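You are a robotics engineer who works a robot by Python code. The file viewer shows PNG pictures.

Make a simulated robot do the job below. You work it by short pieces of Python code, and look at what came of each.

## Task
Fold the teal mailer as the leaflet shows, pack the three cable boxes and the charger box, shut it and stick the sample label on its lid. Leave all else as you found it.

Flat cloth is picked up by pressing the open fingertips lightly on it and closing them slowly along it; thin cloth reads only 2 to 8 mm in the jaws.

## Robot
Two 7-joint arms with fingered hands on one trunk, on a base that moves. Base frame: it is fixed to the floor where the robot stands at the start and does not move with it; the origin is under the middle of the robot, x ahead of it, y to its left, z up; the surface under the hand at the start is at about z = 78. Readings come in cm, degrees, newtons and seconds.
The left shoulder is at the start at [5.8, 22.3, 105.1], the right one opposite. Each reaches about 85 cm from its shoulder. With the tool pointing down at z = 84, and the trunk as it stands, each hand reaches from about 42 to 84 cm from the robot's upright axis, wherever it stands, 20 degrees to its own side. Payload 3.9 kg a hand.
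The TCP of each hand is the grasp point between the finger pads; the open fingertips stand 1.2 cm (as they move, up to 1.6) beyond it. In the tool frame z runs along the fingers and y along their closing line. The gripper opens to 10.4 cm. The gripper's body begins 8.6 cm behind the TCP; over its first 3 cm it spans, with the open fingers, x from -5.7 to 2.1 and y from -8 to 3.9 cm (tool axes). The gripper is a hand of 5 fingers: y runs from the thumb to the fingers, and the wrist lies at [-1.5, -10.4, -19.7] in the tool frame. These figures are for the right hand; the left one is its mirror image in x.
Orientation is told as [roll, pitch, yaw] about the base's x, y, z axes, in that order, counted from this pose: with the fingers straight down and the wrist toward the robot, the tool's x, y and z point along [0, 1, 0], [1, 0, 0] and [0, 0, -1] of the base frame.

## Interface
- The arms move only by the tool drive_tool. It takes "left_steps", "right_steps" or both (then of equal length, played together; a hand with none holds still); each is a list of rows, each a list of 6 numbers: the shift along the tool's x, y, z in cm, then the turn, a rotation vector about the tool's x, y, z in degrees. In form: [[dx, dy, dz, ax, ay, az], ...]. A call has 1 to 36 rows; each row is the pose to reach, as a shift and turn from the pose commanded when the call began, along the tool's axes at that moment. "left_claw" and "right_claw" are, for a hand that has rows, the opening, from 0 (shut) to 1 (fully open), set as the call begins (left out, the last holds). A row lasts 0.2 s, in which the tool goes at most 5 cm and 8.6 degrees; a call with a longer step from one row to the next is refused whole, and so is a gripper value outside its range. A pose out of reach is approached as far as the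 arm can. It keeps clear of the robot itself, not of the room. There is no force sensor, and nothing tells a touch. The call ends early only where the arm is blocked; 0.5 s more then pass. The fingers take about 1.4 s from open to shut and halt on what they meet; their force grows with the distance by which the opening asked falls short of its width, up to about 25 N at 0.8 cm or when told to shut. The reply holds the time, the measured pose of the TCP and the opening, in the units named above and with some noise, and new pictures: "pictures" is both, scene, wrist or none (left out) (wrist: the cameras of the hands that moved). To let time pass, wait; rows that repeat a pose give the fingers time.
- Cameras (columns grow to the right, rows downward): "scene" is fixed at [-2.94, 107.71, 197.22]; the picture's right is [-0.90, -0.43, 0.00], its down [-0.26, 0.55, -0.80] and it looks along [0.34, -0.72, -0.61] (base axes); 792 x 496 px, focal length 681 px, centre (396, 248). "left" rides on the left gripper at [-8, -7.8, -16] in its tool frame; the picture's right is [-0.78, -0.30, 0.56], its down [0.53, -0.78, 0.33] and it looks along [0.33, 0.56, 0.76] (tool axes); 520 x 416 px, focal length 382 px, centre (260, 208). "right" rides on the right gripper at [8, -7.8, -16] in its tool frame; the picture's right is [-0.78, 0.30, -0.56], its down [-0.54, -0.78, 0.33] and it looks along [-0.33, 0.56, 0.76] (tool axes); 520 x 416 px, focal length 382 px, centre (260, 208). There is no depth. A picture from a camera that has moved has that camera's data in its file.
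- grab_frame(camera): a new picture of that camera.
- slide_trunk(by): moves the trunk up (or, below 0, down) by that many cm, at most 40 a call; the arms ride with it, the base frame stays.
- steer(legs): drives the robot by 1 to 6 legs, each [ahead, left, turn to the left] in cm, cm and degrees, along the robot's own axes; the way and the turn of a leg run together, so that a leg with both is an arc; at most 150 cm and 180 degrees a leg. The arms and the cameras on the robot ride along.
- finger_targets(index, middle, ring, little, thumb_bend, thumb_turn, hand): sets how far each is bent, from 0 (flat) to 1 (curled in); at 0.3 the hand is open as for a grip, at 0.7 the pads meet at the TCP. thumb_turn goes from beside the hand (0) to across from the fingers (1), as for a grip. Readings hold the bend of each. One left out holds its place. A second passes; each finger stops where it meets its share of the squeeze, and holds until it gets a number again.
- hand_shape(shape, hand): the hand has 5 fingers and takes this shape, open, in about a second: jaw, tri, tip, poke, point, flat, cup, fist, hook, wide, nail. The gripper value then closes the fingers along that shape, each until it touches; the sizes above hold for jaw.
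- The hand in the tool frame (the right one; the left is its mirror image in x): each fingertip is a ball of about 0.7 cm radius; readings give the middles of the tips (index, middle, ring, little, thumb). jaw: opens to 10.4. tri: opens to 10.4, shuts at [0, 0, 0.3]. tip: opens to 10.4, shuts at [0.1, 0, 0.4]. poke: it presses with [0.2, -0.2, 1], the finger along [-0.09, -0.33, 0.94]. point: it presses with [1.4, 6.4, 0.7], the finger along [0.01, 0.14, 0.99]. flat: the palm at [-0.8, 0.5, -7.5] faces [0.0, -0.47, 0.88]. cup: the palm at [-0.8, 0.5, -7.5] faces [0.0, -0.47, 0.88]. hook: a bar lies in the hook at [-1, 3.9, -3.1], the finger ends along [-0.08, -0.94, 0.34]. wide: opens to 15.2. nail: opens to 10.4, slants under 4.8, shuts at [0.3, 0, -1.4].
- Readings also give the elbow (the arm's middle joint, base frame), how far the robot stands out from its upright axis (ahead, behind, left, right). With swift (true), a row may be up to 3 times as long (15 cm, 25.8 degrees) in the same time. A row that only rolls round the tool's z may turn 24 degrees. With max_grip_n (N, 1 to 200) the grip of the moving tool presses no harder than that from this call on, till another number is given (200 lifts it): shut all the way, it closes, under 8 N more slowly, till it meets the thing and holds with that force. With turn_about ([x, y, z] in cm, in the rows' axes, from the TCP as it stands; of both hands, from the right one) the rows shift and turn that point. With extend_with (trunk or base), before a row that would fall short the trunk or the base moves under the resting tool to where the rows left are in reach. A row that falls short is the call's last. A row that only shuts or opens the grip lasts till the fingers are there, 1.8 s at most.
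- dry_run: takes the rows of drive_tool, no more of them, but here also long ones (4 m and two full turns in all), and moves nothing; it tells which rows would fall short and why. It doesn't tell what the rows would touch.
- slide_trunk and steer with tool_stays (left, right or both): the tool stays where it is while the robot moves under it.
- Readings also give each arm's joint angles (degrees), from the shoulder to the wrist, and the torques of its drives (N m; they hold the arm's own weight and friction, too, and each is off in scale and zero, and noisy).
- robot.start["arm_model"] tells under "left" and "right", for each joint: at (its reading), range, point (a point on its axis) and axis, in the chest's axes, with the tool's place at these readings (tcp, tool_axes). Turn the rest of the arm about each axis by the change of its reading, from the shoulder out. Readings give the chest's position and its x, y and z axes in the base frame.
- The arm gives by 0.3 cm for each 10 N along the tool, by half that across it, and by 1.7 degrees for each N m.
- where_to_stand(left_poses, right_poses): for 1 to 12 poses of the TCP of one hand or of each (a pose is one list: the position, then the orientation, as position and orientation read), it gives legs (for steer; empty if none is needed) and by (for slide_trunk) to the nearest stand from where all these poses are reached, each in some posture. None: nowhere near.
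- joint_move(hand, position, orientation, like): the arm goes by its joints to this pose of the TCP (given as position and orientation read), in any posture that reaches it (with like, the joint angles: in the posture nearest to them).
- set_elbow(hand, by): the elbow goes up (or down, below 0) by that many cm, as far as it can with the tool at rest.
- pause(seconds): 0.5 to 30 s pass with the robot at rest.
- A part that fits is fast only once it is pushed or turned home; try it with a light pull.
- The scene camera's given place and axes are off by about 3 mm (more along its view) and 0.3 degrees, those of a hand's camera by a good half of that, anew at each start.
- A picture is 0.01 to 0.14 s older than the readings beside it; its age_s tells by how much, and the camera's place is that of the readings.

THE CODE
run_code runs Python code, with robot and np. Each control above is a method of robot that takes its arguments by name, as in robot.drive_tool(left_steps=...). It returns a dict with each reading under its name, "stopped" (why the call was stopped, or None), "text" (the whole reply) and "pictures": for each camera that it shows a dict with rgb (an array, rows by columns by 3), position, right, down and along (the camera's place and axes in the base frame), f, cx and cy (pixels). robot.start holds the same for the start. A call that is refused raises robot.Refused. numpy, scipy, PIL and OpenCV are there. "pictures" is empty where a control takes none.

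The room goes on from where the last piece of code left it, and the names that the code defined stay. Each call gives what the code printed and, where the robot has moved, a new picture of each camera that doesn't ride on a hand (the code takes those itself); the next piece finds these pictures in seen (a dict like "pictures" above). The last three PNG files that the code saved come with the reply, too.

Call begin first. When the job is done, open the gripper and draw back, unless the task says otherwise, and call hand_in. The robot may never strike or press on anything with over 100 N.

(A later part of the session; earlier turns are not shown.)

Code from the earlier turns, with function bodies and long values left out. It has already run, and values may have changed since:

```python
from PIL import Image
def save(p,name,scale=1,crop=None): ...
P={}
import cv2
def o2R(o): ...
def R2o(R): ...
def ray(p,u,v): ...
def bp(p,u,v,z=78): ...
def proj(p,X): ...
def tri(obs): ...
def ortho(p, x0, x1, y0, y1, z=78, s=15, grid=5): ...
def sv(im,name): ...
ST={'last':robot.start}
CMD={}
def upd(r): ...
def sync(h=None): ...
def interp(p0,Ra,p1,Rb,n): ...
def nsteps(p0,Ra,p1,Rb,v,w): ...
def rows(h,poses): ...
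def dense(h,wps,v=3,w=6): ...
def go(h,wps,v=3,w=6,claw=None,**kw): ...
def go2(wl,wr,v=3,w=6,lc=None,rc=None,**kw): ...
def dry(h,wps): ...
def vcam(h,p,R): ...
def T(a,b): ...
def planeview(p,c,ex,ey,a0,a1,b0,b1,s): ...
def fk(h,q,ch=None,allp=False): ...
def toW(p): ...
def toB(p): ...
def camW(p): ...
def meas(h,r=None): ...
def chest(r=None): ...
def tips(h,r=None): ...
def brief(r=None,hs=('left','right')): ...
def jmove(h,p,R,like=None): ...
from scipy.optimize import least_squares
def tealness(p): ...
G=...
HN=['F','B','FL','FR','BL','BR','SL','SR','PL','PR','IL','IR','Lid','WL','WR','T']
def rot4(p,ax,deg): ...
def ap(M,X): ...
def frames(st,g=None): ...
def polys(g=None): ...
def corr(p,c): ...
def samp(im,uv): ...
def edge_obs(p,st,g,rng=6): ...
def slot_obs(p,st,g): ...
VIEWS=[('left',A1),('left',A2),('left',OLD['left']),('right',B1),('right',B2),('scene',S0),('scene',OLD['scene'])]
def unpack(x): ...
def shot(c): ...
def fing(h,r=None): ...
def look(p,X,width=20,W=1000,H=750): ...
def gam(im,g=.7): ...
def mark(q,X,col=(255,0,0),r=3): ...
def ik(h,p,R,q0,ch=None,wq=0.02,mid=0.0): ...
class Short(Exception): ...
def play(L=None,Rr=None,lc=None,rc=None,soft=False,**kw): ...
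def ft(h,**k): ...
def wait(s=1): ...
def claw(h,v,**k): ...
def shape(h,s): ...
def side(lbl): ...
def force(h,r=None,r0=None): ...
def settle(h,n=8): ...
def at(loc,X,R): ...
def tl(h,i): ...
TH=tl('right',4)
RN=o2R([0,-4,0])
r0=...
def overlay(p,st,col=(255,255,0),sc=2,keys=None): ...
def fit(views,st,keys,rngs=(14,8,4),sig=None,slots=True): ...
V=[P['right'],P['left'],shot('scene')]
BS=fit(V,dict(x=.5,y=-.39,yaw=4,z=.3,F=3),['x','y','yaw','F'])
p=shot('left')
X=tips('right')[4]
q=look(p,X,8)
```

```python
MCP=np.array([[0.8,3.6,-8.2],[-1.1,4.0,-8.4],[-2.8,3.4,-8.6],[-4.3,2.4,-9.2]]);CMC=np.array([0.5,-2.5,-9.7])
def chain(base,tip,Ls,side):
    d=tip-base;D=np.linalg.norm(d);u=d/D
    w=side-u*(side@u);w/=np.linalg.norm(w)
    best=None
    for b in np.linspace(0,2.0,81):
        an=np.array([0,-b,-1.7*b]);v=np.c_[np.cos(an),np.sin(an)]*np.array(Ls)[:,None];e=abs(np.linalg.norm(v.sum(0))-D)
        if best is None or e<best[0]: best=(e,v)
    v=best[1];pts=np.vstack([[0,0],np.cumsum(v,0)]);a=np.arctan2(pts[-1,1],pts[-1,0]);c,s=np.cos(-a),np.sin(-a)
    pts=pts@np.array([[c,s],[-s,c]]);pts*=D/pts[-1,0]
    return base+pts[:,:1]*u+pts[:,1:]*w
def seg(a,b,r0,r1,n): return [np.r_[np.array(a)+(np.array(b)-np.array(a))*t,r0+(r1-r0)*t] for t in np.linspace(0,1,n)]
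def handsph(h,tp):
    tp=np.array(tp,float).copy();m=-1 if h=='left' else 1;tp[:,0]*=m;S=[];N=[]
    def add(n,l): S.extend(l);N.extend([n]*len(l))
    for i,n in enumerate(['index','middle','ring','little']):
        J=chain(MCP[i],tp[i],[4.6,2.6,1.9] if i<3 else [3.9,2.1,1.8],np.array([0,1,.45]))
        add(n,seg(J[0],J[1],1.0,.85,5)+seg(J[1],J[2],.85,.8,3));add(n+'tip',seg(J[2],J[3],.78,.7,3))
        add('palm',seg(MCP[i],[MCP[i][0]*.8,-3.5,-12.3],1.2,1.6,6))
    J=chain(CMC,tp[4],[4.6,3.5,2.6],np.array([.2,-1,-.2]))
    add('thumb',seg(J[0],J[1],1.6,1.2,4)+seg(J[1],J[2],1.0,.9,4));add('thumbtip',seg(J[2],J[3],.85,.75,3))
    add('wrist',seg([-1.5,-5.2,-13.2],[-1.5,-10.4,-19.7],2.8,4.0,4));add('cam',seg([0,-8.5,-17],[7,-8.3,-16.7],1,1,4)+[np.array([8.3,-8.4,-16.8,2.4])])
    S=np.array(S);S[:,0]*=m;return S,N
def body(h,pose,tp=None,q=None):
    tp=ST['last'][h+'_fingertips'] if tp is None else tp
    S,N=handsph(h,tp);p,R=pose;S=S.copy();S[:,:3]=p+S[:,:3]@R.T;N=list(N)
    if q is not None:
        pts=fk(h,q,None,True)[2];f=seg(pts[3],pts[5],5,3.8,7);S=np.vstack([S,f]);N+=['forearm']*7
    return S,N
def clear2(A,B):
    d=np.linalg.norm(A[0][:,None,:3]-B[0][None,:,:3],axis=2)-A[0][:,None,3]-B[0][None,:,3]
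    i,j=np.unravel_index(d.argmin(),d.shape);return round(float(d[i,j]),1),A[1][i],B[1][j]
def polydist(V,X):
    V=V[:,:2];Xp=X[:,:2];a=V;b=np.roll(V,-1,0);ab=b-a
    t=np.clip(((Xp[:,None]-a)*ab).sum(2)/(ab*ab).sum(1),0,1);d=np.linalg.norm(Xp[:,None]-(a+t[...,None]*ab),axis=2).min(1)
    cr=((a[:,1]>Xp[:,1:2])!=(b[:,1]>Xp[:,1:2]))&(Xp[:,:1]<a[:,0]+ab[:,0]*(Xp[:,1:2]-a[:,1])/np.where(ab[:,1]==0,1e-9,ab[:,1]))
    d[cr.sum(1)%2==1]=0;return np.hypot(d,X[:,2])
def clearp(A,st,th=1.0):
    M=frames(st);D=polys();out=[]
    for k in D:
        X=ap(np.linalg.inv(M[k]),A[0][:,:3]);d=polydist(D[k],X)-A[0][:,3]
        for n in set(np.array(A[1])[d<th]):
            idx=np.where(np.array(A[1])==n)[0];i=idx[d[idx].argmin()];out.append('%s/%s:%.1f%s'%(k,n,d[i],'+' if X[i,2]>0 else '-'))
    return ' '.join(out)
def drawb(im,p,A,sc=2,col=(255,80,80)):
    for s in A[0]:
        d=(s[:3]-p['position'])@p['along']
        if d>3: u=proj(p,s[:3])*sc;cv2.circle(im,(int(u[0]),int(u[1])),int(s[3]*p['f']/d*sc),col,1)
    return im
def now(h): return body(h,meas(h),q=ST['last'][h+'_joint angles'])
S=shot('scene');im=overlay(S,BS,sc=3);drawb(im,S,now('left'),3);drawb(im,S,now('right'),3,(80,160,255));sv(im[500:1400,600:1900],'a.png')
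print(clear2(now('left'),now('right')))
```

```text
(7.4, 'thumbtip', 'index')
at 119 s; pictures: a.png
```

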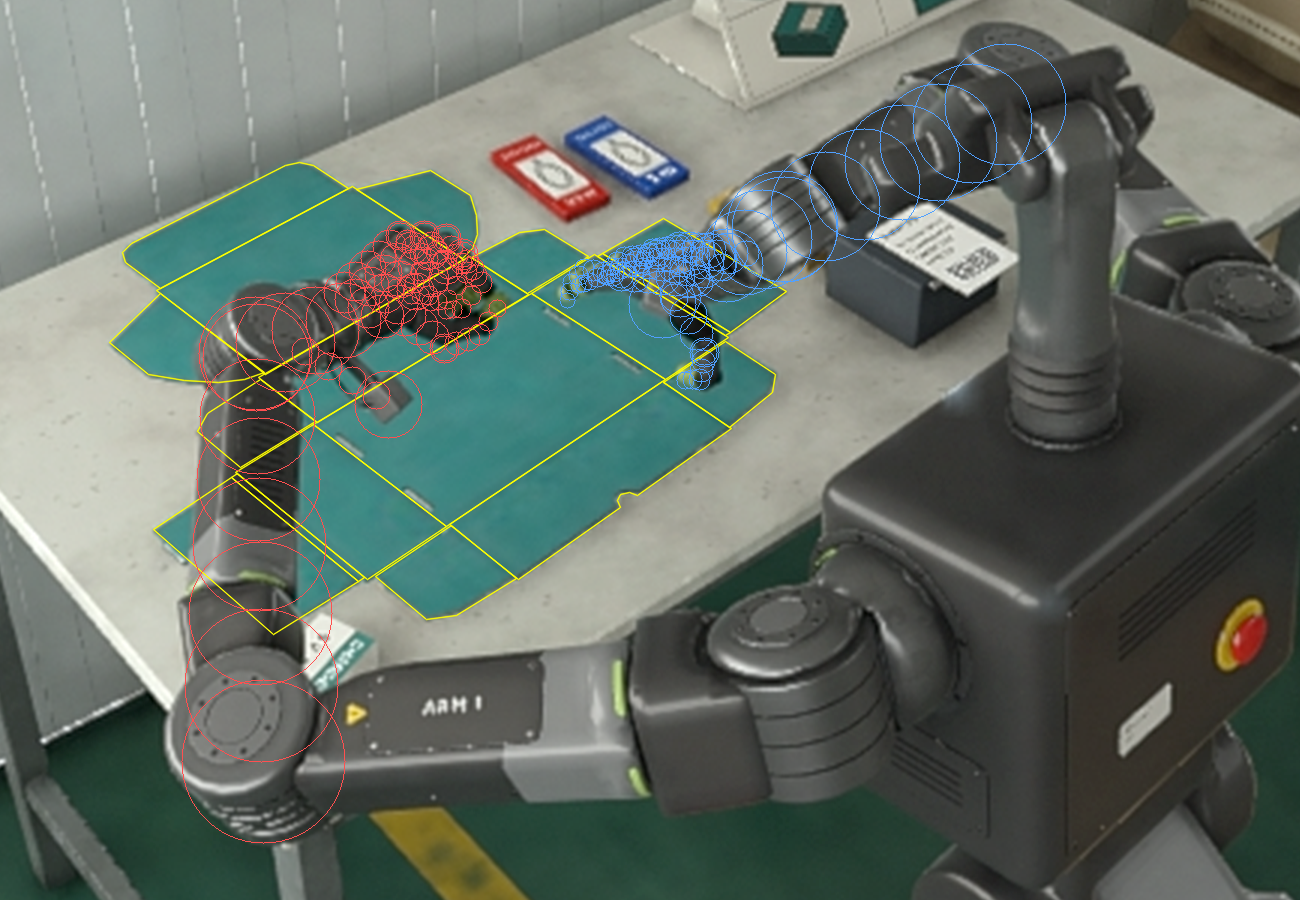

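```python
go2([((2,5,14),o2R([0,-5,-80]))],[at(TH,(-19,-6,10),o2R([0,8,0]))]);shape('left','jaw');ft('right',index=1,middle=1,ring=1,little=1);settle('right');fing('right');fing('left');brief()
def press(h,pose,dz=.15,F=8,n=12,d=(0,0,-1),verbose=True):
    p,R=pose;p=np.array(p,float);d=np.array(d,float)
    go(h,[(p-d*.4,R)]);r0=go(h,[(p,R)],v=.4)
    for i in range(1,n+1):
        r=go(h,[(p+d*dz*i,R)]);f=force(h,r,r0)
        if verbose: print('  %.2f'%(dz*i),meas(h)[0]-CMD[h][0],tips(h)[:,2],f)
        if -f@d>F: break
    ST['r0'+h]=r0;return f
press('left',((3,3,2.0),o2R([0,0,-80])),dz=.2,F=11);fing('left')
RN=o2R([0,8,0]);A=body('right',at(TH,(-16.3,-6,.8),RN));print(clearp(A,BS,2),clear2(A,now('left')))
```

```text
right fingers op 3.54 bend [1.0, 1.0, 1.0, 1.0, 0.39, 1.0] tips [[0.54, -0.59, -5.83], [-0.97, -0.69, -5.84], [-2.5, -0.91, -6.41], [-3.61, -0.87, -6.71], [0.2, -3.04, -1.48]]
left jaw op 10.29 bend [0.32, 0.3, 0.3, 0.32, 0.3, 0.97] tips [[-0.64, 5.52, 0.45], [1.09, 5.86, 0.44], [2.75, 6.06, 0.01], [4.29, 5.62, -1.73], [-0.04, -5.93, 0.22]]
t=130.8 
 l p=[ 2.01  5.11 13.96] o=[  0.1  -5.  -79.7] op=10.29 err=[ 0.01  0.11 -0.04] aerr=0.3 j=[100  26 -79  65 113 -69 -44] el=[-24  35  27]
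 r p=[-15.97  -6.06   7.92] o=[-0.   7.8 -0. ] op=3.54 err=[ 0.17 -0.05 -0.13] aerr=0.2 j=[ 95  30 -81 123  61 -98  89] el=[-24 -38  25]
  0.20 [0.19 0.03 0.27] [1.63 1.65 2.08 3.83 1.84] [-0.42  0.01 -0.48]
  0.40 [ 0.17 -0.04  0.16] [1.32 1.34 1.77 3.52 1.53] [-0.14 -1.15 -1.31]
  0.60 [0.16 0.07 0.14] [1.1  1.12 1.55 3.3  1.31] [-0.26 -0.78 -0.94]
  0.80 [ 0.25 -0.01  0.17] [0.94 0.96 1.4  3.14 1.13] [-0.14 -0.27 -0.06]
  1.00 [ 0.26 -0.    0.35] [0.92 0.94 1.38 3.12 1.11] [-0.22 -0.53  0.21]
  1.20 [0.21 0.07 0.49] [0.9  0.93 1.38 3.13 1.  ] [ 0.05 -0.08  4.33]
  1.40 [0.23 0.05 0.65] [0.96 0.93 1.38 3.12 0.92] [-2.07  0.39  7.69]
  1.60 [0.18 0.03 0.92] [1.06 1.03 1.49 3.23 0.95] [-0.46  0.28 10.67]
  1.80 [0.19 0.   1.09] [1.04 1.12 1.47 3.22 1.03] [-1.04  0.81 12.6 ]
left jaw op 10.22 bend [0.32, 0.31, 0.3, 0.32, 0.29, 0.97] tips [[-0.48, 5.53, 0.39], [1.07, 5.91, 0.34], [2.75, 6.06, 0.01], [4.29, 5.62, -1.73], [-0.02, -6.0, 0.1]]
F/thumbtip:0.4+ F/indextip:2.0+ F/middle:1.3+ F/index:1.1+ F/ring:1.6+ (10.2, 'cam', 'cam')
at 138 s; pictures: scene
```

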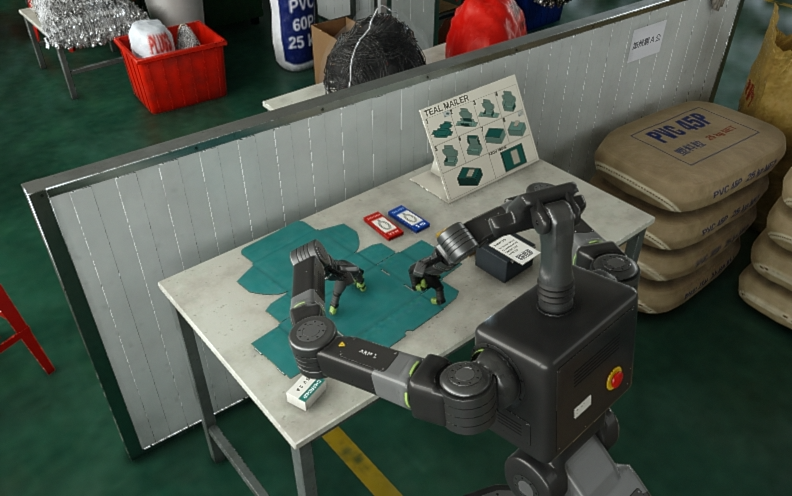

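```python
BS['F']=0;TH=tl('right',4)
press('right',at(TH,(-17,-6,1.4),RN),dz=.15,F=4);r0=ST['r0right'];zc=(CMD['right'][0]+RN@TH)[2];print(zc)
ims=[]
def thumbpic():
    p=shot('right');return np.array(Image.fromarray(p['rgb'][230:400,140:310]).resize((425,425),Image.LANCZOS))
def sheet(ims,name='a.png',n=3):
    ims=list(ims)
    while len(ims)%n: ims.append(ims[0]*0)
    sv(np.vstack([np.hstack(ims[i:i+n]) for i in range(0,len(ims),n)]),name)
for x in [-16.2,-15.8,-15.5,-15.2,-14.9,-14.6]:
    r=go('right',[at(TH,(x,-6,zc),RN)],v=.4)
    print(x,tips('right')[4],r['right_fingertips'][4],force('right',r,r0),tips('left')[0]);ims.append(thumbpic())
    if force('right',r,r0)[0]<-8: break
sheet(ims)
```

```text
0.15 [ 0.14  0.06 -0.05] [5.17 5.19 5.78 6.07 1.2 ] [-0.54 -0.28  0.89]
  0.30 [ 0.05 -0.09  0.13] [5.2  5.22 5.81 6.1  1.23] [ 0.14 -0.12  0.23]
  0.45 [ 0.05  0.1  -0.15] [4.77 4.79 5.38 5.67 0.8 ] [-0.03 -0.23  0.19]
  0.60 [ 0.07  0.13 -0.02] [4.75 4.77 5.36 5.64 0.78] [-1.06 -0.36  4.42]
0.8
-16.2 [-16.53  -5.87   1.01] [0.13, -3.26, -1.46] [-3.74 -0.64  4.16] [ 3.61 -2.6   1.14]
-15.8 [-16.11  -6.13   1.08] [0.08, -3.33, -1.43] [-6.64 -0.74  5.28] [ 3.62 -2.65  1.15]
-15.5 [-16.11  -6.22   0.86] [0.03, -3.39, -1.41] [-9.31 -0.67  6.92] [ 3.68 -2.65  1.14]
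at 147 s; pictures: scene, a.png
```

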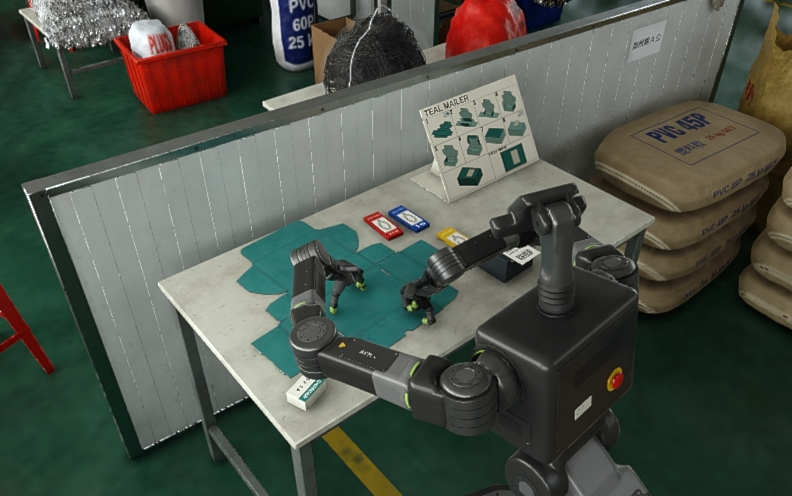

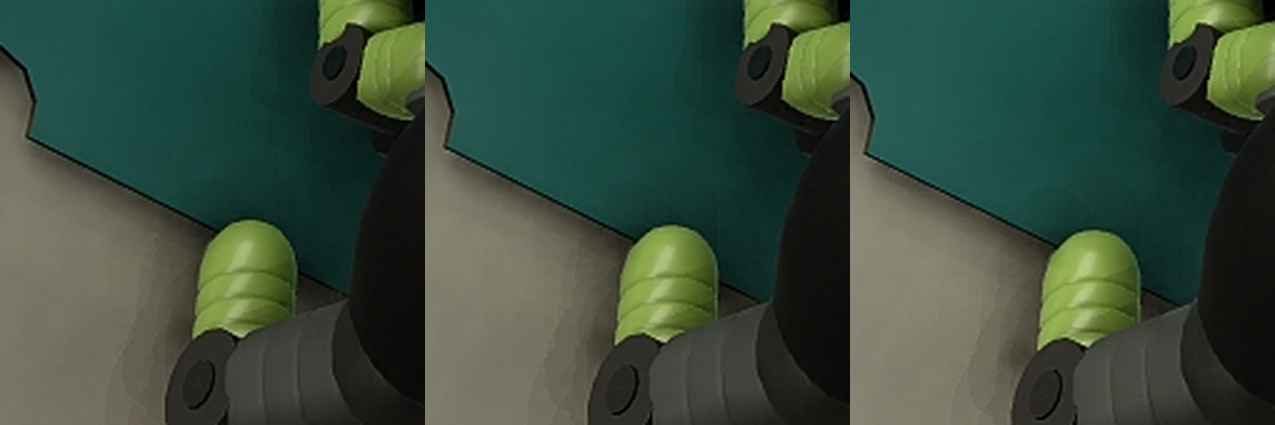

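```python
def arcF(phi): return (-15.65+8.3*(1-np.cos(np.radians(phi))),-6,.8+8.3*np.sin(np.radians(phi)))
ims=[]
for ph in [4,9,16]:
    r=go('right',[at(TH,arcF(ph),RN)],v=.3)
    print(ph,tips('right')[4],r['right_fingertips'][4],force('right',r,r0),tips('left')[0]);ims.append(thumbpic())
sheet(ims);sv(overlay(P['right'],dict(BS,F=16)),'b.png')
```

```text
4 [-16.13  -6.27   1.2 ] [0.03, -3.39, -1.41] [-5.12 -0.6  -0.3 ] [ 3.67 -2.74  1.14]
9 [-15.99  -5.98   1.76] [0.14, -3.41, -1.36] [-5.86 -0.7  -1.11] [ 3.62 -2.74  1.15]
16 [-15.4   -6.06   2.87] [0.15, -3.09, -1.37] [-0.19  0.1  -0.58] [ 3.67 -2.72  1.1 ]
at 153 s; pictures: scene, a.png, b.png
```

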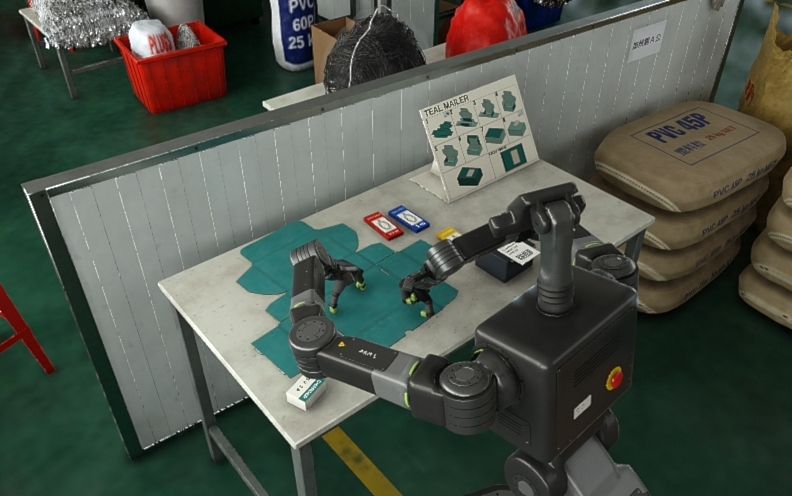

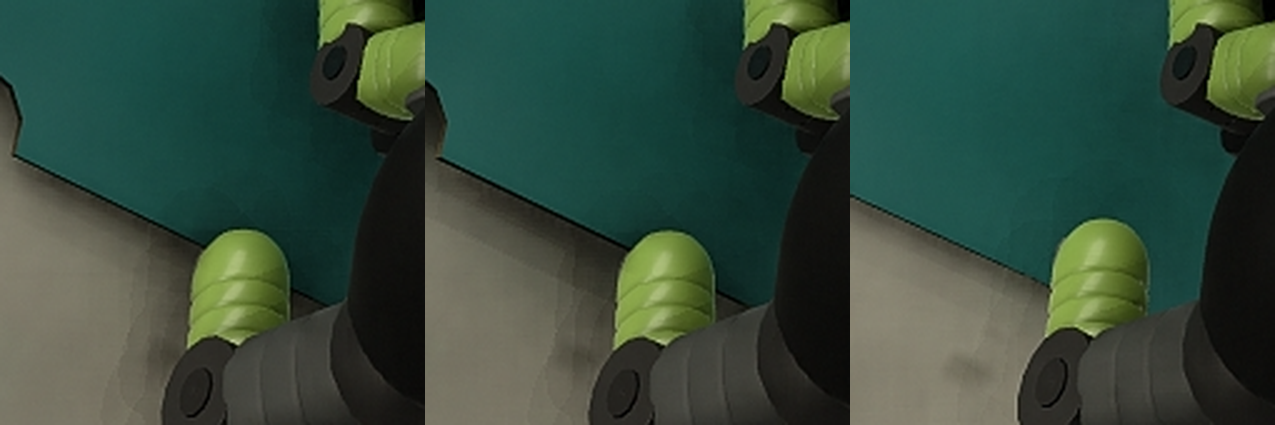

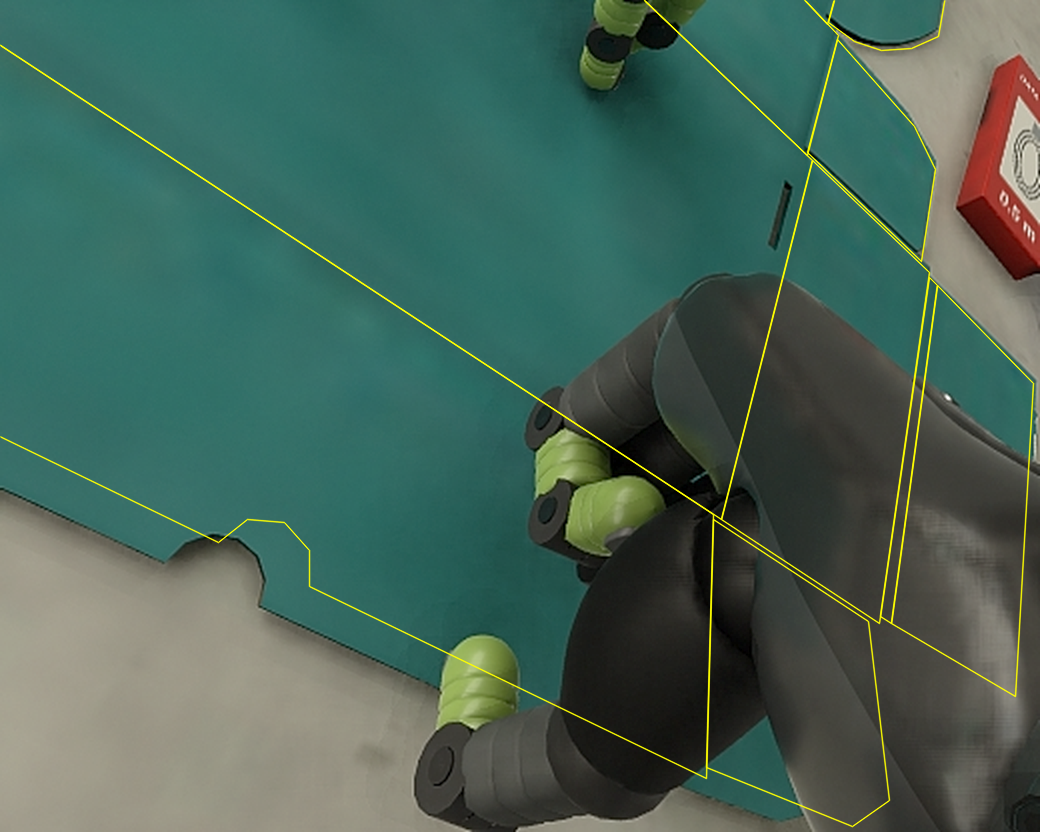

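```python
for h in ['right','left']:
    p=shot(h);print(h,proj(p,tips(h)).round(0).tolist(),proj(p['raw'],tips(h)).round(0).tolist())
def chk(h,poses,q=None,show=True):
    q=ST['last'][h+'_joint angles'] if q is None else q;out=[]
    for p,R in poses:
        q,e,pts=ik(h,p,R,q,mid=.02);out.append(q)
        if show: print('  ',np.round(p,1),np.round(R2o(R)),np.round(q),round(e,2),np.round(pts[3]))
    return out
TH=np.array([.15,-3.08,-1.45])
def scoop(phi,pit,adv=0):
    c,s=np.cos(np.radians(phi)),np.sin(np.radians(phi))
    E=np.array([-15.15+8.3*(1-c)+adv*c,-6,.25+8.3*s-adv*s]);R=o2R([0,pit,10])
    return at(CT,E,R)
CT=TH+o2R([0,8,10]).T@np.array([.5,0,-.55])
SEQ=[(0,8),(2,0),(4,-12),(8,-24),(12,-32),(18,-36)]
chk('right',[scoop(*a) for a in SEQ])
print(dry('right',[scoop(*a) for a in SEQ]))
```

```text
right [[302.0, 260.0], [331.0, 282.0], [368.0, 303.0], [394.0, 314.0], [228.0, 338.0]] [[315.0, 257.0], [343.0, 279.0], [381.0, 299.0], [407.0, 310.0], [240.0, 335.0]]
left [[254.0, 199.0], [231.0, 212.0], [207.0, 223.0], [169.0, 232.0], [319.0, 413.0]] [[254.0, 196.0], [231.0, 208.0], [206.0, 220.0], [168.0, 229.0], [319.0, 408.0]]
   [-12.8  -5.7  -1.1] [ 0.  8. 10.] [ 85.  32. -88. 115.  49. -82.  75.] 0.0 [-26. -38.  20.]
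   [-12.7  -5.6  -0.4] [ 0.  0. 10.] [ 82.  33. -87. 120.  38. -84.  78.] 0.0 [-26. -39.  19.]
   [-12.5  -5.6   0.4] [  0. -12.  10.] [ 76.  35. -85. 127.  21. -86.  81.] 0.0 [-28. -40.  16.]
   [-12.4  -5.6   1.5] [ -0. -24.  10.] [ 66.  36. -82. 131.   1. -87.  79.] 0.0 [-30. -40.  12.]
   [-12.3  -5.6   2.5] [  0. -32.  10.] [ 56.  36. -77. 133. -12. -85.  75.] 0.0 [-33. -40.   9.]
   [-12.2  -5.6   3.5] [  0. -36.  10.] [ 49.  34. -71. 133. -19. -82.  70.] 0.0 [-35. -40.   6.]
every row is in reach
right fingertips at the last pose, as now bent (base frame): [[44.0, -6.9, 85.8], [43.6, -8.4, 85.8], [42.9, -9.7, 86.0], [42.4, -10.8, 86.4], [44.5, -7.4, 80.8]]
at 156 s; pictures: scene
```

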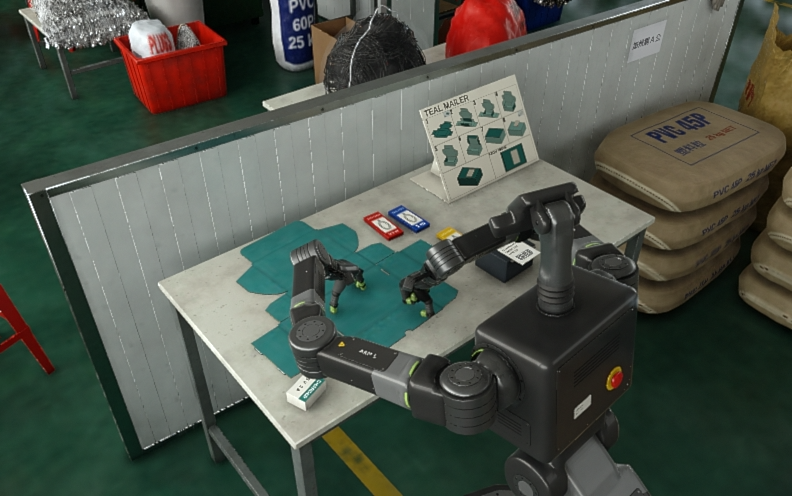

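```python
ims=[]
for h,idx in [('right',4),('right',0),('left',0),('left',4)]:
    p=P[h];u=proj(p['raw'],tips(h)[idx]);c=np.clip(np.round(u).astype(int),35,[485,381])
    im=gam(np.array(Image.fromarray(p['rgb'][c[1]-35:c[1]+35,c[0]-35:c[0]+35]).resize((490,490),Image.LANCZOS)))
    d=(tips(h)[idx]-p['position'])@p['along'];v=(u-c+35)*7;cv2.circle(im,(int(v[0]),int(v[1])),int(.7*382/d*7),(255,0,0),1);cv2.circle(im,(int(v[0]),int(v[1])),2,(255,0,0),-1);ims.append(im);print(h,idx,u,d)
sheet(ims,n=2)
```

```text
right 4 [240.06 335.44] 16.406468506437758
right 0 [315.26 257.17] 14.296693279761525
left 0 [253.99 195.64] 22.285220416591365
left 4 [319.35 408.06] 15.9644906244652
at 156 s; pictures: a.png
```

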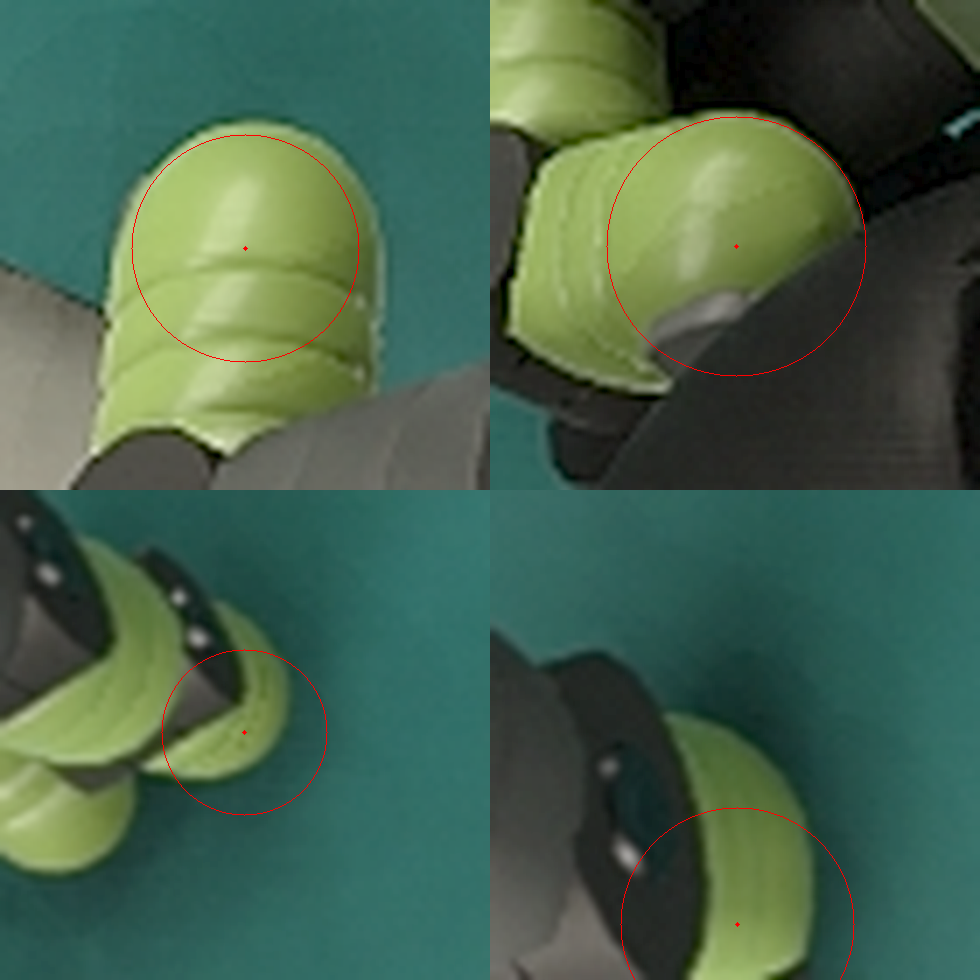

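```python
FO=[('right',P['right']['raw'],tips('right')[4],np.array([240.2,335.8])),('right',P['right']['raw'],tips('right')[0],np.array([315.0,256.6])),('left',P['left']['raw'],tips('left')[0],np.array([248.5,190.0]))]
gk=['H','ear','lidL','wing','tuck','tb','si','sy','wx1','wx2','ia','e1','e2','a','b','wb','lidb'];sk=['x','y','yaw','z']+[k for k in HN if k not in('PL','PR')]
nv=len(VIEWS)
x=np.r_[[G[k] for k in gk],[0,-.2,0,.2],np.zeros(len(sk)-4),np.zeros(18),np.zeros(6*nv)];x0=x.copy()
sig=np.r_[np.full(len(gk)-4,.4),[.05]*4,[1,1,1,.05],np.full(len(sk)-4,1.),[.2]*3,[.2]*3,[.2]*3,[.2]*3,[.3,.3,.6],[.3]*3,np.concatenate([([.07]*3+[.15]*3 if h!='scene' else [.001]*6) for h,_ in VIEWS])]
def unpack(x):
    g=dict(G);g.update(zip(gk,x));st=dict(zip(sk,x[len(gk):]));n=len(gk)+len(sk);c=x[n:n+18].reshape(3,6);return g,st,dict(zip(['left','right','scene'],c)),x[n+18:].reshape(nv,6)
for it in range(2):
    g,st,cc,pv=unpack(x)
    OB=[(h,p,edge_obs(corr(p,cc[h]+pv[i]),st,g,7 if h!='scene' else 4),slot_obs(corr(p,cc[h]+pv[i]),st,g)) for i,(h,p) in enumerate(VIEWS)]
    def res(x):
        g,st,cc,pv=unpack(x);M=frames(st,g);D=polys(g);r=[]
        for i,(h,p,eo,so) in enumerate(OB):
            q=corr(p,cc[h]+pv[i])
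            X=np.array([ap(M[k],D[k][e]+(D[k][(e+1)%len(D[k])]-D[k][e])*f) for k,e,f,u,nn in eo])
            d=((proj(q,X)-np.array([o[3] for o in eo]))*np.array([o[4] for o in eo])).sum(1)
            r+=list(.7*d/(1+d*d)**.25)
            for sx,sy,u in so: r+=list(1.5*(proj(q,ap(M['base'],[sx*4.5,sy*g['sy'],0]))-u))
        for h,p,X,u in FO: r+=list((proj(corr(p,cc[h]),X)-u)*(1 if h=='right' else .6))
        return np.r_[r,(x-x0)/sig]
    o=least_squares(res,x,max_nfev=8);x=o.x
    print(np.median(np.abs(o.fun)),o.cost)
g,st,cc,pv=unpack(x);print({k:round(float(v),2) for k,v in g.items()});print({k:round(float(v),2) for k,v in st.items()});print(cc);print(pv)
for h,p,X,u in FO: print(proj(corr(p,cc[h]),X)-u)
```

```text
0.11544683040437477 28.432468187025496
0.1395693110757868 28.905938187891703
{'a': 8.55, 'b': 12.85, 'H': 8.15, 'wb': 12.5, 'ear': 8.02, 'lidL': 16.53, 'lidb': 11.75, 'wing': 7.43, 'tuck': 7.63, 'tb': 11.28, 'so': 8.3, 'sp': 0.65, 'si': 8.17, 'sy': 12.17, 'wx0': 24.0, 'wx1': 30.04, 'wx2': 32.63, 'ia': 7.87, 'ib': 8.25, 'e1': 16.2, 'e2': 14.75}
{'x': -0.28, 'y': -0.27, 'yaw': 0.29, 'z': 0.19, 'F': 0.74, 'B': 0.63, 'FL': 0.12, 'FR': 0.39, 'BL': 0.5, 'BR': 0.37, 'SL': 0.44, 'SR': 0.49, 'IL': 0.12, 'IR': -0.25, 'Lid': -0.59, 'WL': -0.14, 'WR': -0.06, 'T': -0.01}
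{'left': array([ 0.19,  0.17,  0.07, -0.05,  0.08, -0.19]), 'right': array([-0.03,  0.04,  0.01,  0.1 ,  0.16,  0.01]), 'scene': array([-0.12,  0.06,  0.11, -0.22,  0.1 ,  0.1 ])}
[[ 0.   -0.03  0.01  0.08  0.02 -0.03]
 [ 0.01  0.   -0.06  0.03  0.08  0.  ]
 [-0.04 -0.02  0.05 -0.01 -0.14 -0.08]
 [ 0.02  0.03  0.01 -0.03  0.1  -0.03]
 [ 0.01  0.   -0.02  0.04  0.04  0.01]
 [-0.   -0.    0.    0.   -0.    0.  ]
 [ 0.    0.   -0.   -0.    0.   -0.  ]]
[-0.43 -0.46]
[0.11 0.18]
[1.71 2.36]
at 156 s; pictures: none, as the robot has not moved
```

```python
G.update({k:float(v) for k,v in g.items()});CC=cc
def shots(): return [shot('left'),shot('right'),shot('scene')]
BS=fit(shots(),dict(x=1.,y=-.5,yaw=2,z=.19,F=0),['x','y','yaw','F'])
E0=ap(frames(dict(BS,F=0))['F'],[-(G['a']+G['H']),-5.5,0]);print(E0)
RN=o2R([0,8,10])
go('right',[at(TH,(-17.3,-6,3),o2R([0,8,10]))])
press('right',at(TH,(-17.3,-6,1.35),RN),dz=.15,F=2.5);r0=ST['r0right'];zc=(CMD['right'][0]+RN@TH)[2];print(zc)
ims=[]
for x in [-16.5,-16.1,-15.8,-15.55,-15.3]:
    r=go('right',[at(TH,(x,-6,zc),RN)],v=.4)
    print(x,tips('right')[4],r['right_fingertips'][4],force('right',r,r0),tips('left')[0]);ims.append(thumbpic())
    if force('right',r,r0)[0]<-7: break
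sheet(ims)
```

```text
[(30, 0), (27, 1), (153, 1)] med 0.26 {'x': 0.79, 'y': -0.21, 'yaw': 2.02, 'z': 0.19, 'F': -0.38}
[-15.7   -6.3    0.19]
  0.15 [-0.09  0.07 -0.04] [5.16 5.18 5.77 6.06 1.09] [-0.56 -0.25  0.47]
  0.30 [-0.06  0.    0.04] [5.09 5.11 5.7  5.99 1.02] [ 0.02 -0.04 -0.32]
  0.45 [-0.08  0.11  0.11] [5.01 5.03 5.62 5.91 0.94] [-0.05  0.07  0.24]
  0.60 [-0.07  0.14  0.24] [4.99 5.01 5.6  5.88 1.05] [-0.59 -0.4   2.81]
0.7500000000000002
-16.5 [-16.64  -5.95   0.74] [0.14, -3.23, -1.35] [-1.83 -0.43  3.15] [ 3.63 -2.74  1.12]
-16.1 [-16.36  -5.94   0.73] [0.14, -3.23, -1.35] [-1.88 -0.26  3.14] [ 3.65 -2.74  1.11]
-15.8 [-16.09  -6.03   0.89] [0.14, -3.23, -1.35] [-4.99 -0.25  4.24] [ 3.65 -2.73  1.11]
-15.55 [-16.11  -5.99   1.04] [0.06, -3.29, -1.48] [-8.01 -1.37  5.04] [ 3.77 -2.79  0.98]
at 167 s; pictures: scene, a.png
```

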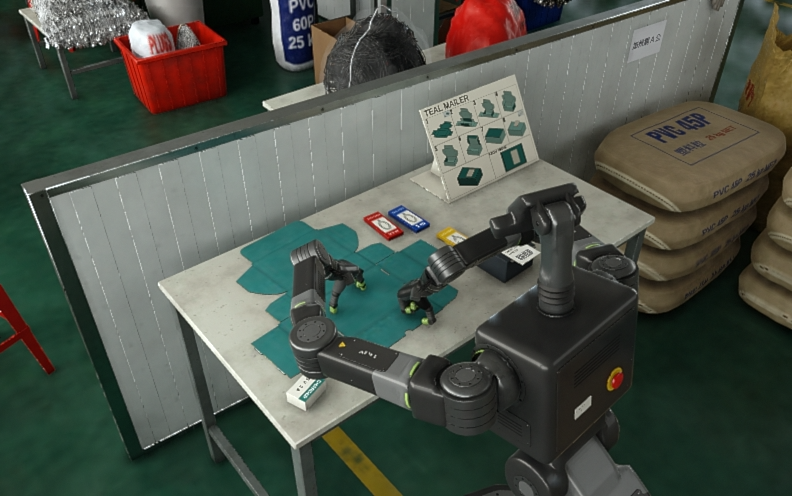

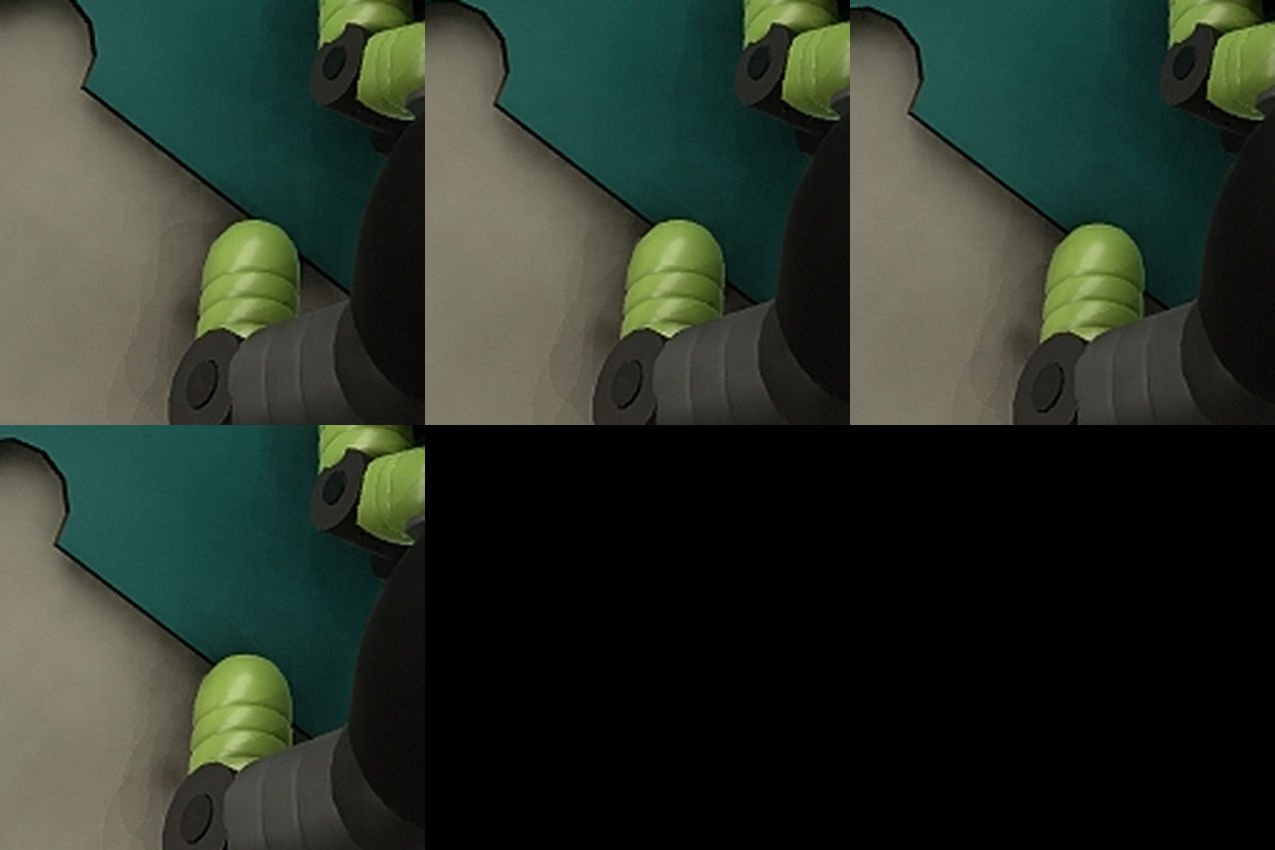

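```python
CT=TH+RN.T@np.array([.45,0,-.55])
def scoop(phi,pit,adv=0):
    c,s=np.cos(np.radians(phi)),np.sin(np.radians(phi))
    E=np.array([-15.1+8.2*(1-c)+adv*c,-6,.2+8.2*s-adv*s]);R=o2R([0,pit,10])
    return at(CT,E,R)
ims=[]
for seq in [[(3,3),(5,-10)],[(7,-22)],[(10,-32)],[(15,-36)]]:
    r=go('right',[scoop(*a) for a in seq],v=1,w=4)
    print(seq,tips('right')[4],r['right_fingertips'][4],force('right',r,r0),tips('left')[0]);ims.append(thumbpic())
sheet(ims,n=2);brief()
```

```text
[(3, 3), (5, -10)] [-16.24  -6.05   0.91] [0.1, -3.34, -1.28] [-5.64 -0.58 -1.78] [ 3.8  -2.83  0.97]
[(7, -22)] [-16.11  -6.31   0.97] [0.04, -3.32, -1.35] [-3.35  0.43 -3.24] [ 3.73 -2.78  1.04]
[(10, -32)] [-16.06  -6.08   1.36] [0.04, -3.32, -1.35] [-3.98  0.75 -2.88] [ 3.73 -2.77  1.01]
[(15, -36)] [-15.51  -6.14   2.29] [0.12, -3.11, -1.43] [ 5.12  2.53 -3.42] [ 3.76 -2.73  1.04]
t=174.7 
 l p=[3.35 3.   1.24] o=[  0.8  -1.4 -79.3] op=9.22 err=[ 0.35 -0.    1.04] aerr=1.8 j=[ 90  20 -83  58 108 -60 -50] el=[-23  31  22]
 r p=[-12.18  -5.68   2.94] o=[  0.2 -35.7   9.9] op=3.58 err=[ 0.02 -0.07 -0.11] aerr=0.3 j=[  79   36 -102  134  -12  -89   96] el=[-28 -40  17]
at 175 s; pictures: scene, a.png
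```

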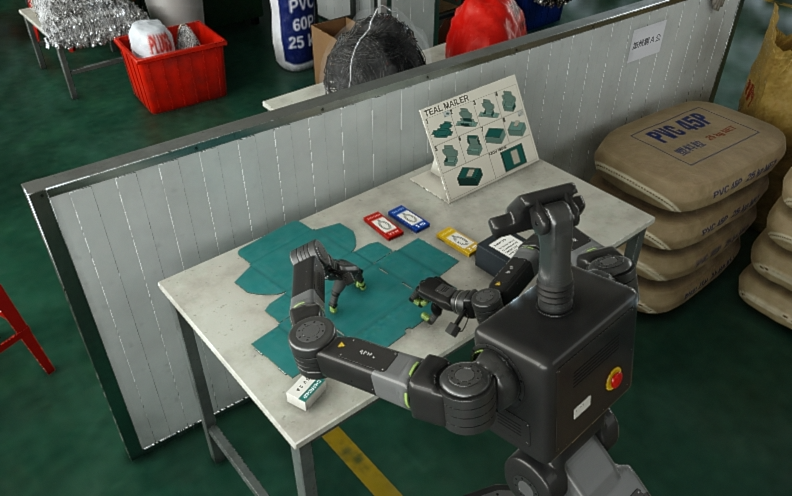

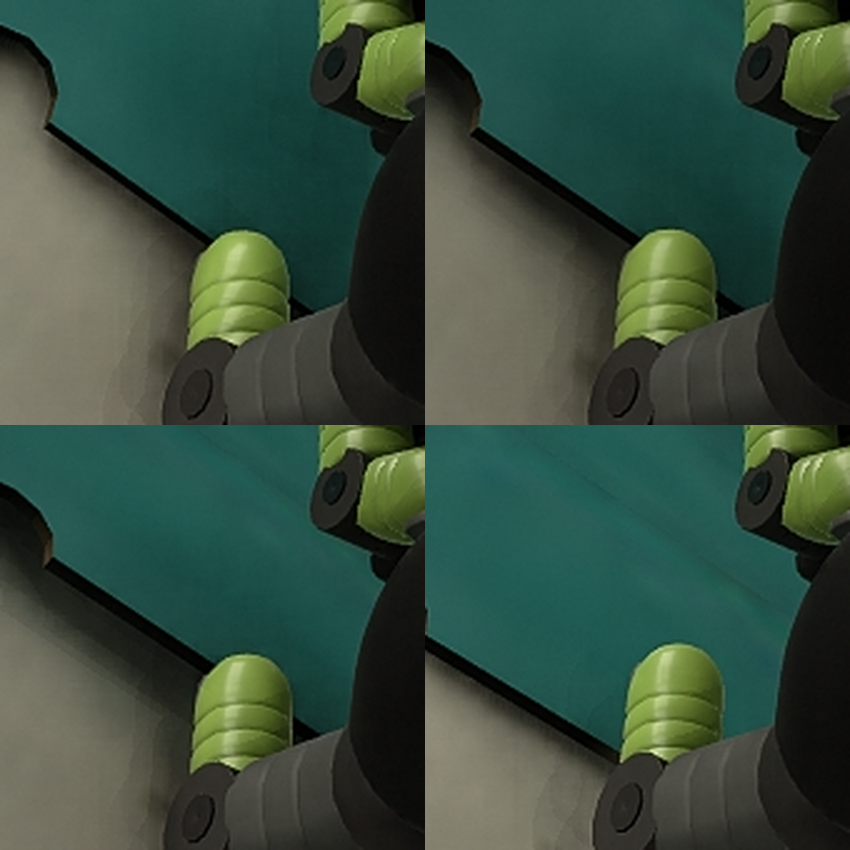

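```python
go('right',[at(TH,(-17.3,-6,3),RN)]);BS=fit(shots(),BS,['x','y','yaw','F'])
go('right',[at(TH,(-17.0,-6,1.2),RN),at(TH,(-17.0,-6,.72),RN),at(TH,(-15.5,-6,.72),RN)],v=.5)
print(tips('right')[4],force('right',ST['last'],r0));ims=[thumbpic()]
seq=[(3,4),(7,-3),(13,-9),(21,-10),(30,-8),(40,-5)]
r=play(Rr=[scoop(a,b,.08) for a,b in seq]);print(tips('right')[4],r['right_fingertips'][4],force('right',r,r0));ims.append(thumbpic())
sheet(ims,n=2);BS=fit(shots(),BS,['F']);sv(overlay(P['right'],BS),'b.png')
```

```text
[(30, 1), (30, 1), (153, 1)] med 0.22 {'x': 1.18, 'y': -0.41, 'yaw': 3.3, 'z': 0.19, 'F': -0.26}
[-15.71  -6.1    0.84] [-3.49 -0.35  3.4 ]
[-13.68  -6.06   5.89] [0.12, -3.15, -1.47] [-1.17 -0.24  0.06]
[(30, 1), (23, 0), (163, 1)] med 0.25 {'x': 1.18, 'y': -0.41, 'yaw': 3.3, 'z': 0.19, 'F': -0.07}
at 186 s; pictures: scene, a.png, b.png
```

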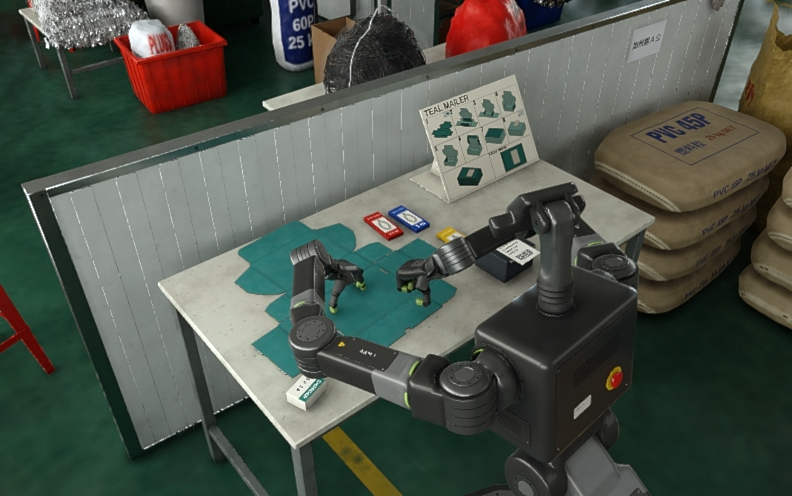

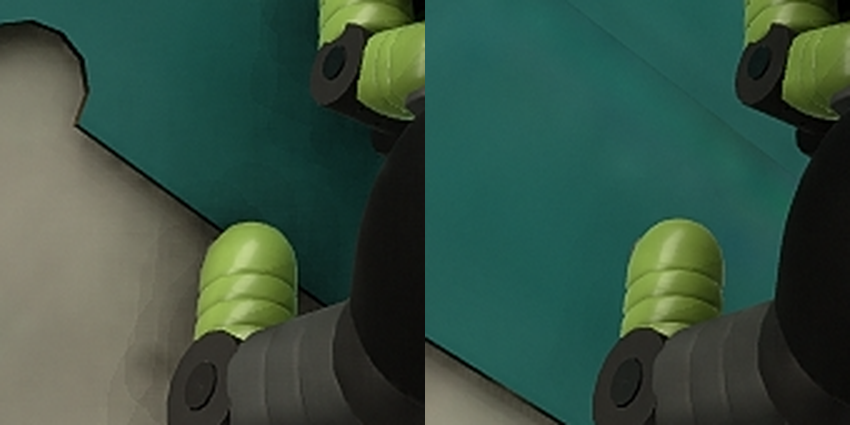

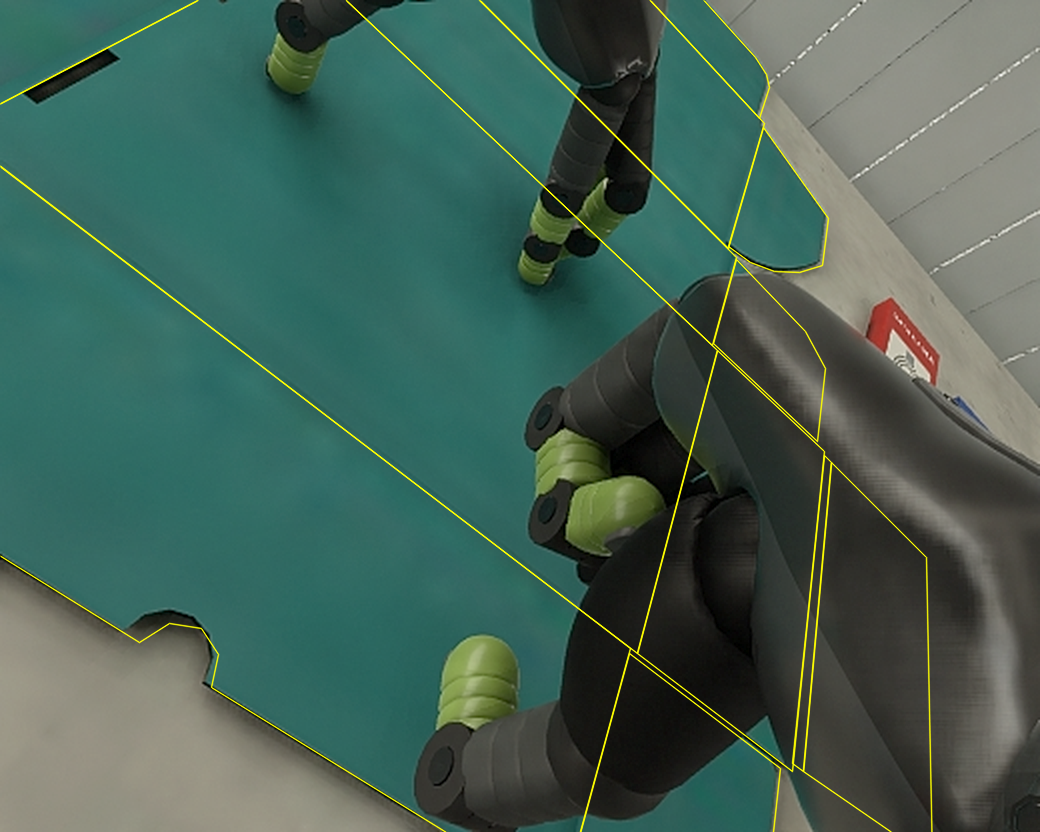

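```python
go2([((3,3,4),None),((2,-1.5,4),o2R([0,0,-85]))],[at(TH,(-17,-5,5),RN),at(TH,(-17,-3.5,3),RN)],v=2);claw('left',1);wait(1)
print(clear2(now('left'),now('right')))
press('left',((2,-1.5,1.7),o2R([0,0,-85])),dz=.3,F=18);fing('left')
BS=fit(shots(),dict(BS,F=0),['x','y','yaw'])
E0=ap(frames(dict(BS,F=0))['F'],[-(G['a']+G['H']),-3,0]);print(E0)
RN=o2R([0,8,5]);c0=E0+[-.45,0,.55]
go('right',[at(TH,c0+[-1.2,0,1.2],RN),at(TH,c0+[-1.2,0,.5],RN)],v=1);r0=ST['last']
go('right',[at(TH,c0+[-1.2,0,0],RN)],v=.3);print(force('right',ST['last'],r0))
for d in [-.3,.2,.45,.7,.9]:
    r=go('right',[at(TH,c0+[d,0,0],RN)],v=.4);f=force('right',r,r0)
    print(d,tips('right')[4],r['right_fingertips'][4],f,tips('left')[0])
    if f[0]<-9: break
sv(thumbpic(),'a.png')
```

```text
(8.6, 'palm', 'palm')
  0.30 [0.09 0.08 0.2 ] [1.27 1.21 1.59 3.5  1.37] [ 0.35  0.41 -0.81]
  0.60 [ 0.1  -0.03  0.27] [1.06 1.   1.39 3.3  1.12] [ 0.18 -0.57  0.82]
  0.90 [ 0.04 -0.12  0.62] [1.15 1.19 1.49 3.4  1.13] [0.32 0.01 4.89]
  1.20 [ 0.03 -0.16  0.93] [1.21 1.18 1.55 3.46 1.08] [-0.35  1.01  8.95]
  1.50 [ 0.12 -0.09  1.09] [1.1  1.13 1.46 3.37 0.9 ] [-1.38  1.51 14.34]
  1.80 [ 0.12 -0.12  1.36] [1.11 1.14 1.48 3.39 1.  ] [-2.94  2.69 19.14]
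left jaw op 9.68 bend [0.31, 0.31, 0.3, 0.31, 0.34, 0.97] tips [[-0.66, 5.7, 0.33], [0.94, 5.73, 0.32], [2.75, 6.06, 0.01], [4.17, 5.61, -1.9], [-0.02, -5.99, 0.06]]
[(19, 1), (14, 1), (152, 0)] med 0.24 {'x': 1.23, 'y': -0.4, 'yaw': 3.31, 'z': 0.19, 'F': 0}
[-15.26  -4.36   0.19]
[-0.59 -0.16  3.51]
-0.3 [-16.16  -4.44   0.97] [0.07, -3.17, -1.45] [-3.25  0.13  5.41] [ 2.12 -7.33  1.15]
0.2 [-15.73  -4.4    0.9 ] [0.07, -3.17, -1.45] [-4.71 -0.75  5.49] [ 2.15 -7.46  1.1 ]
0.45 [-15.8   -4.51   0.85] [0.11, -3.3, -1.43] [-7.9  -0.99  6.4 ] [ 2.14 -7.45  1.15]
0.7 [-15.58  -4.3    0.89] [0.17, -3.35, -1.44] [-9.66 -1.38  5.93] [ 2.13 -7.49  1.17]
at 202 s; pictures: scene, a.png
```

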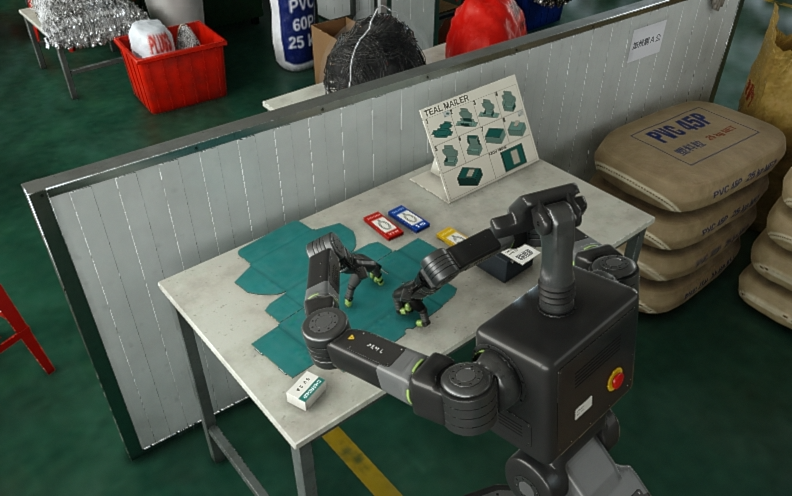

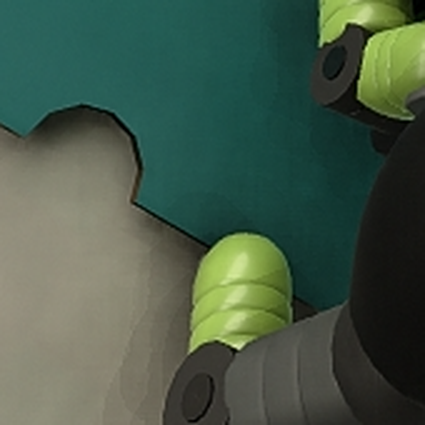

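```python
CT=TH+RN.T@np.array([.45,0,-.55])
def scoop(phi,pit,adv=.7):
    M=frames(dict(BS,F=phi))['F'];E=ap(M,[-(G['a']+G['H'])+adv,-3,0]);return at(CT,E,o2R([0,pit,5]))
seq=[(3,4),(7,-3),(13,-8),(21,-9),(30,-7),(40,-4)]
r=play(Rr=[scoop(a,b) for a,b in seq]);print(tips('right')[4],r['right_fingertips'][4],force('right',r,r0))
shots();sv(overlay(P['right'],dict(BS,F=40)),'b.png');sv(overlay(P['scene'],dict(BS,F=40),sc=3)[600:1300,700:1600],'a.png')
```

```text
[-13.49  -4.29   5.32] [0.07, -3.07, -1.41] [-1.71 -0.12  0.63]
at 207 s; pictures: scene, b.png, a.png
```

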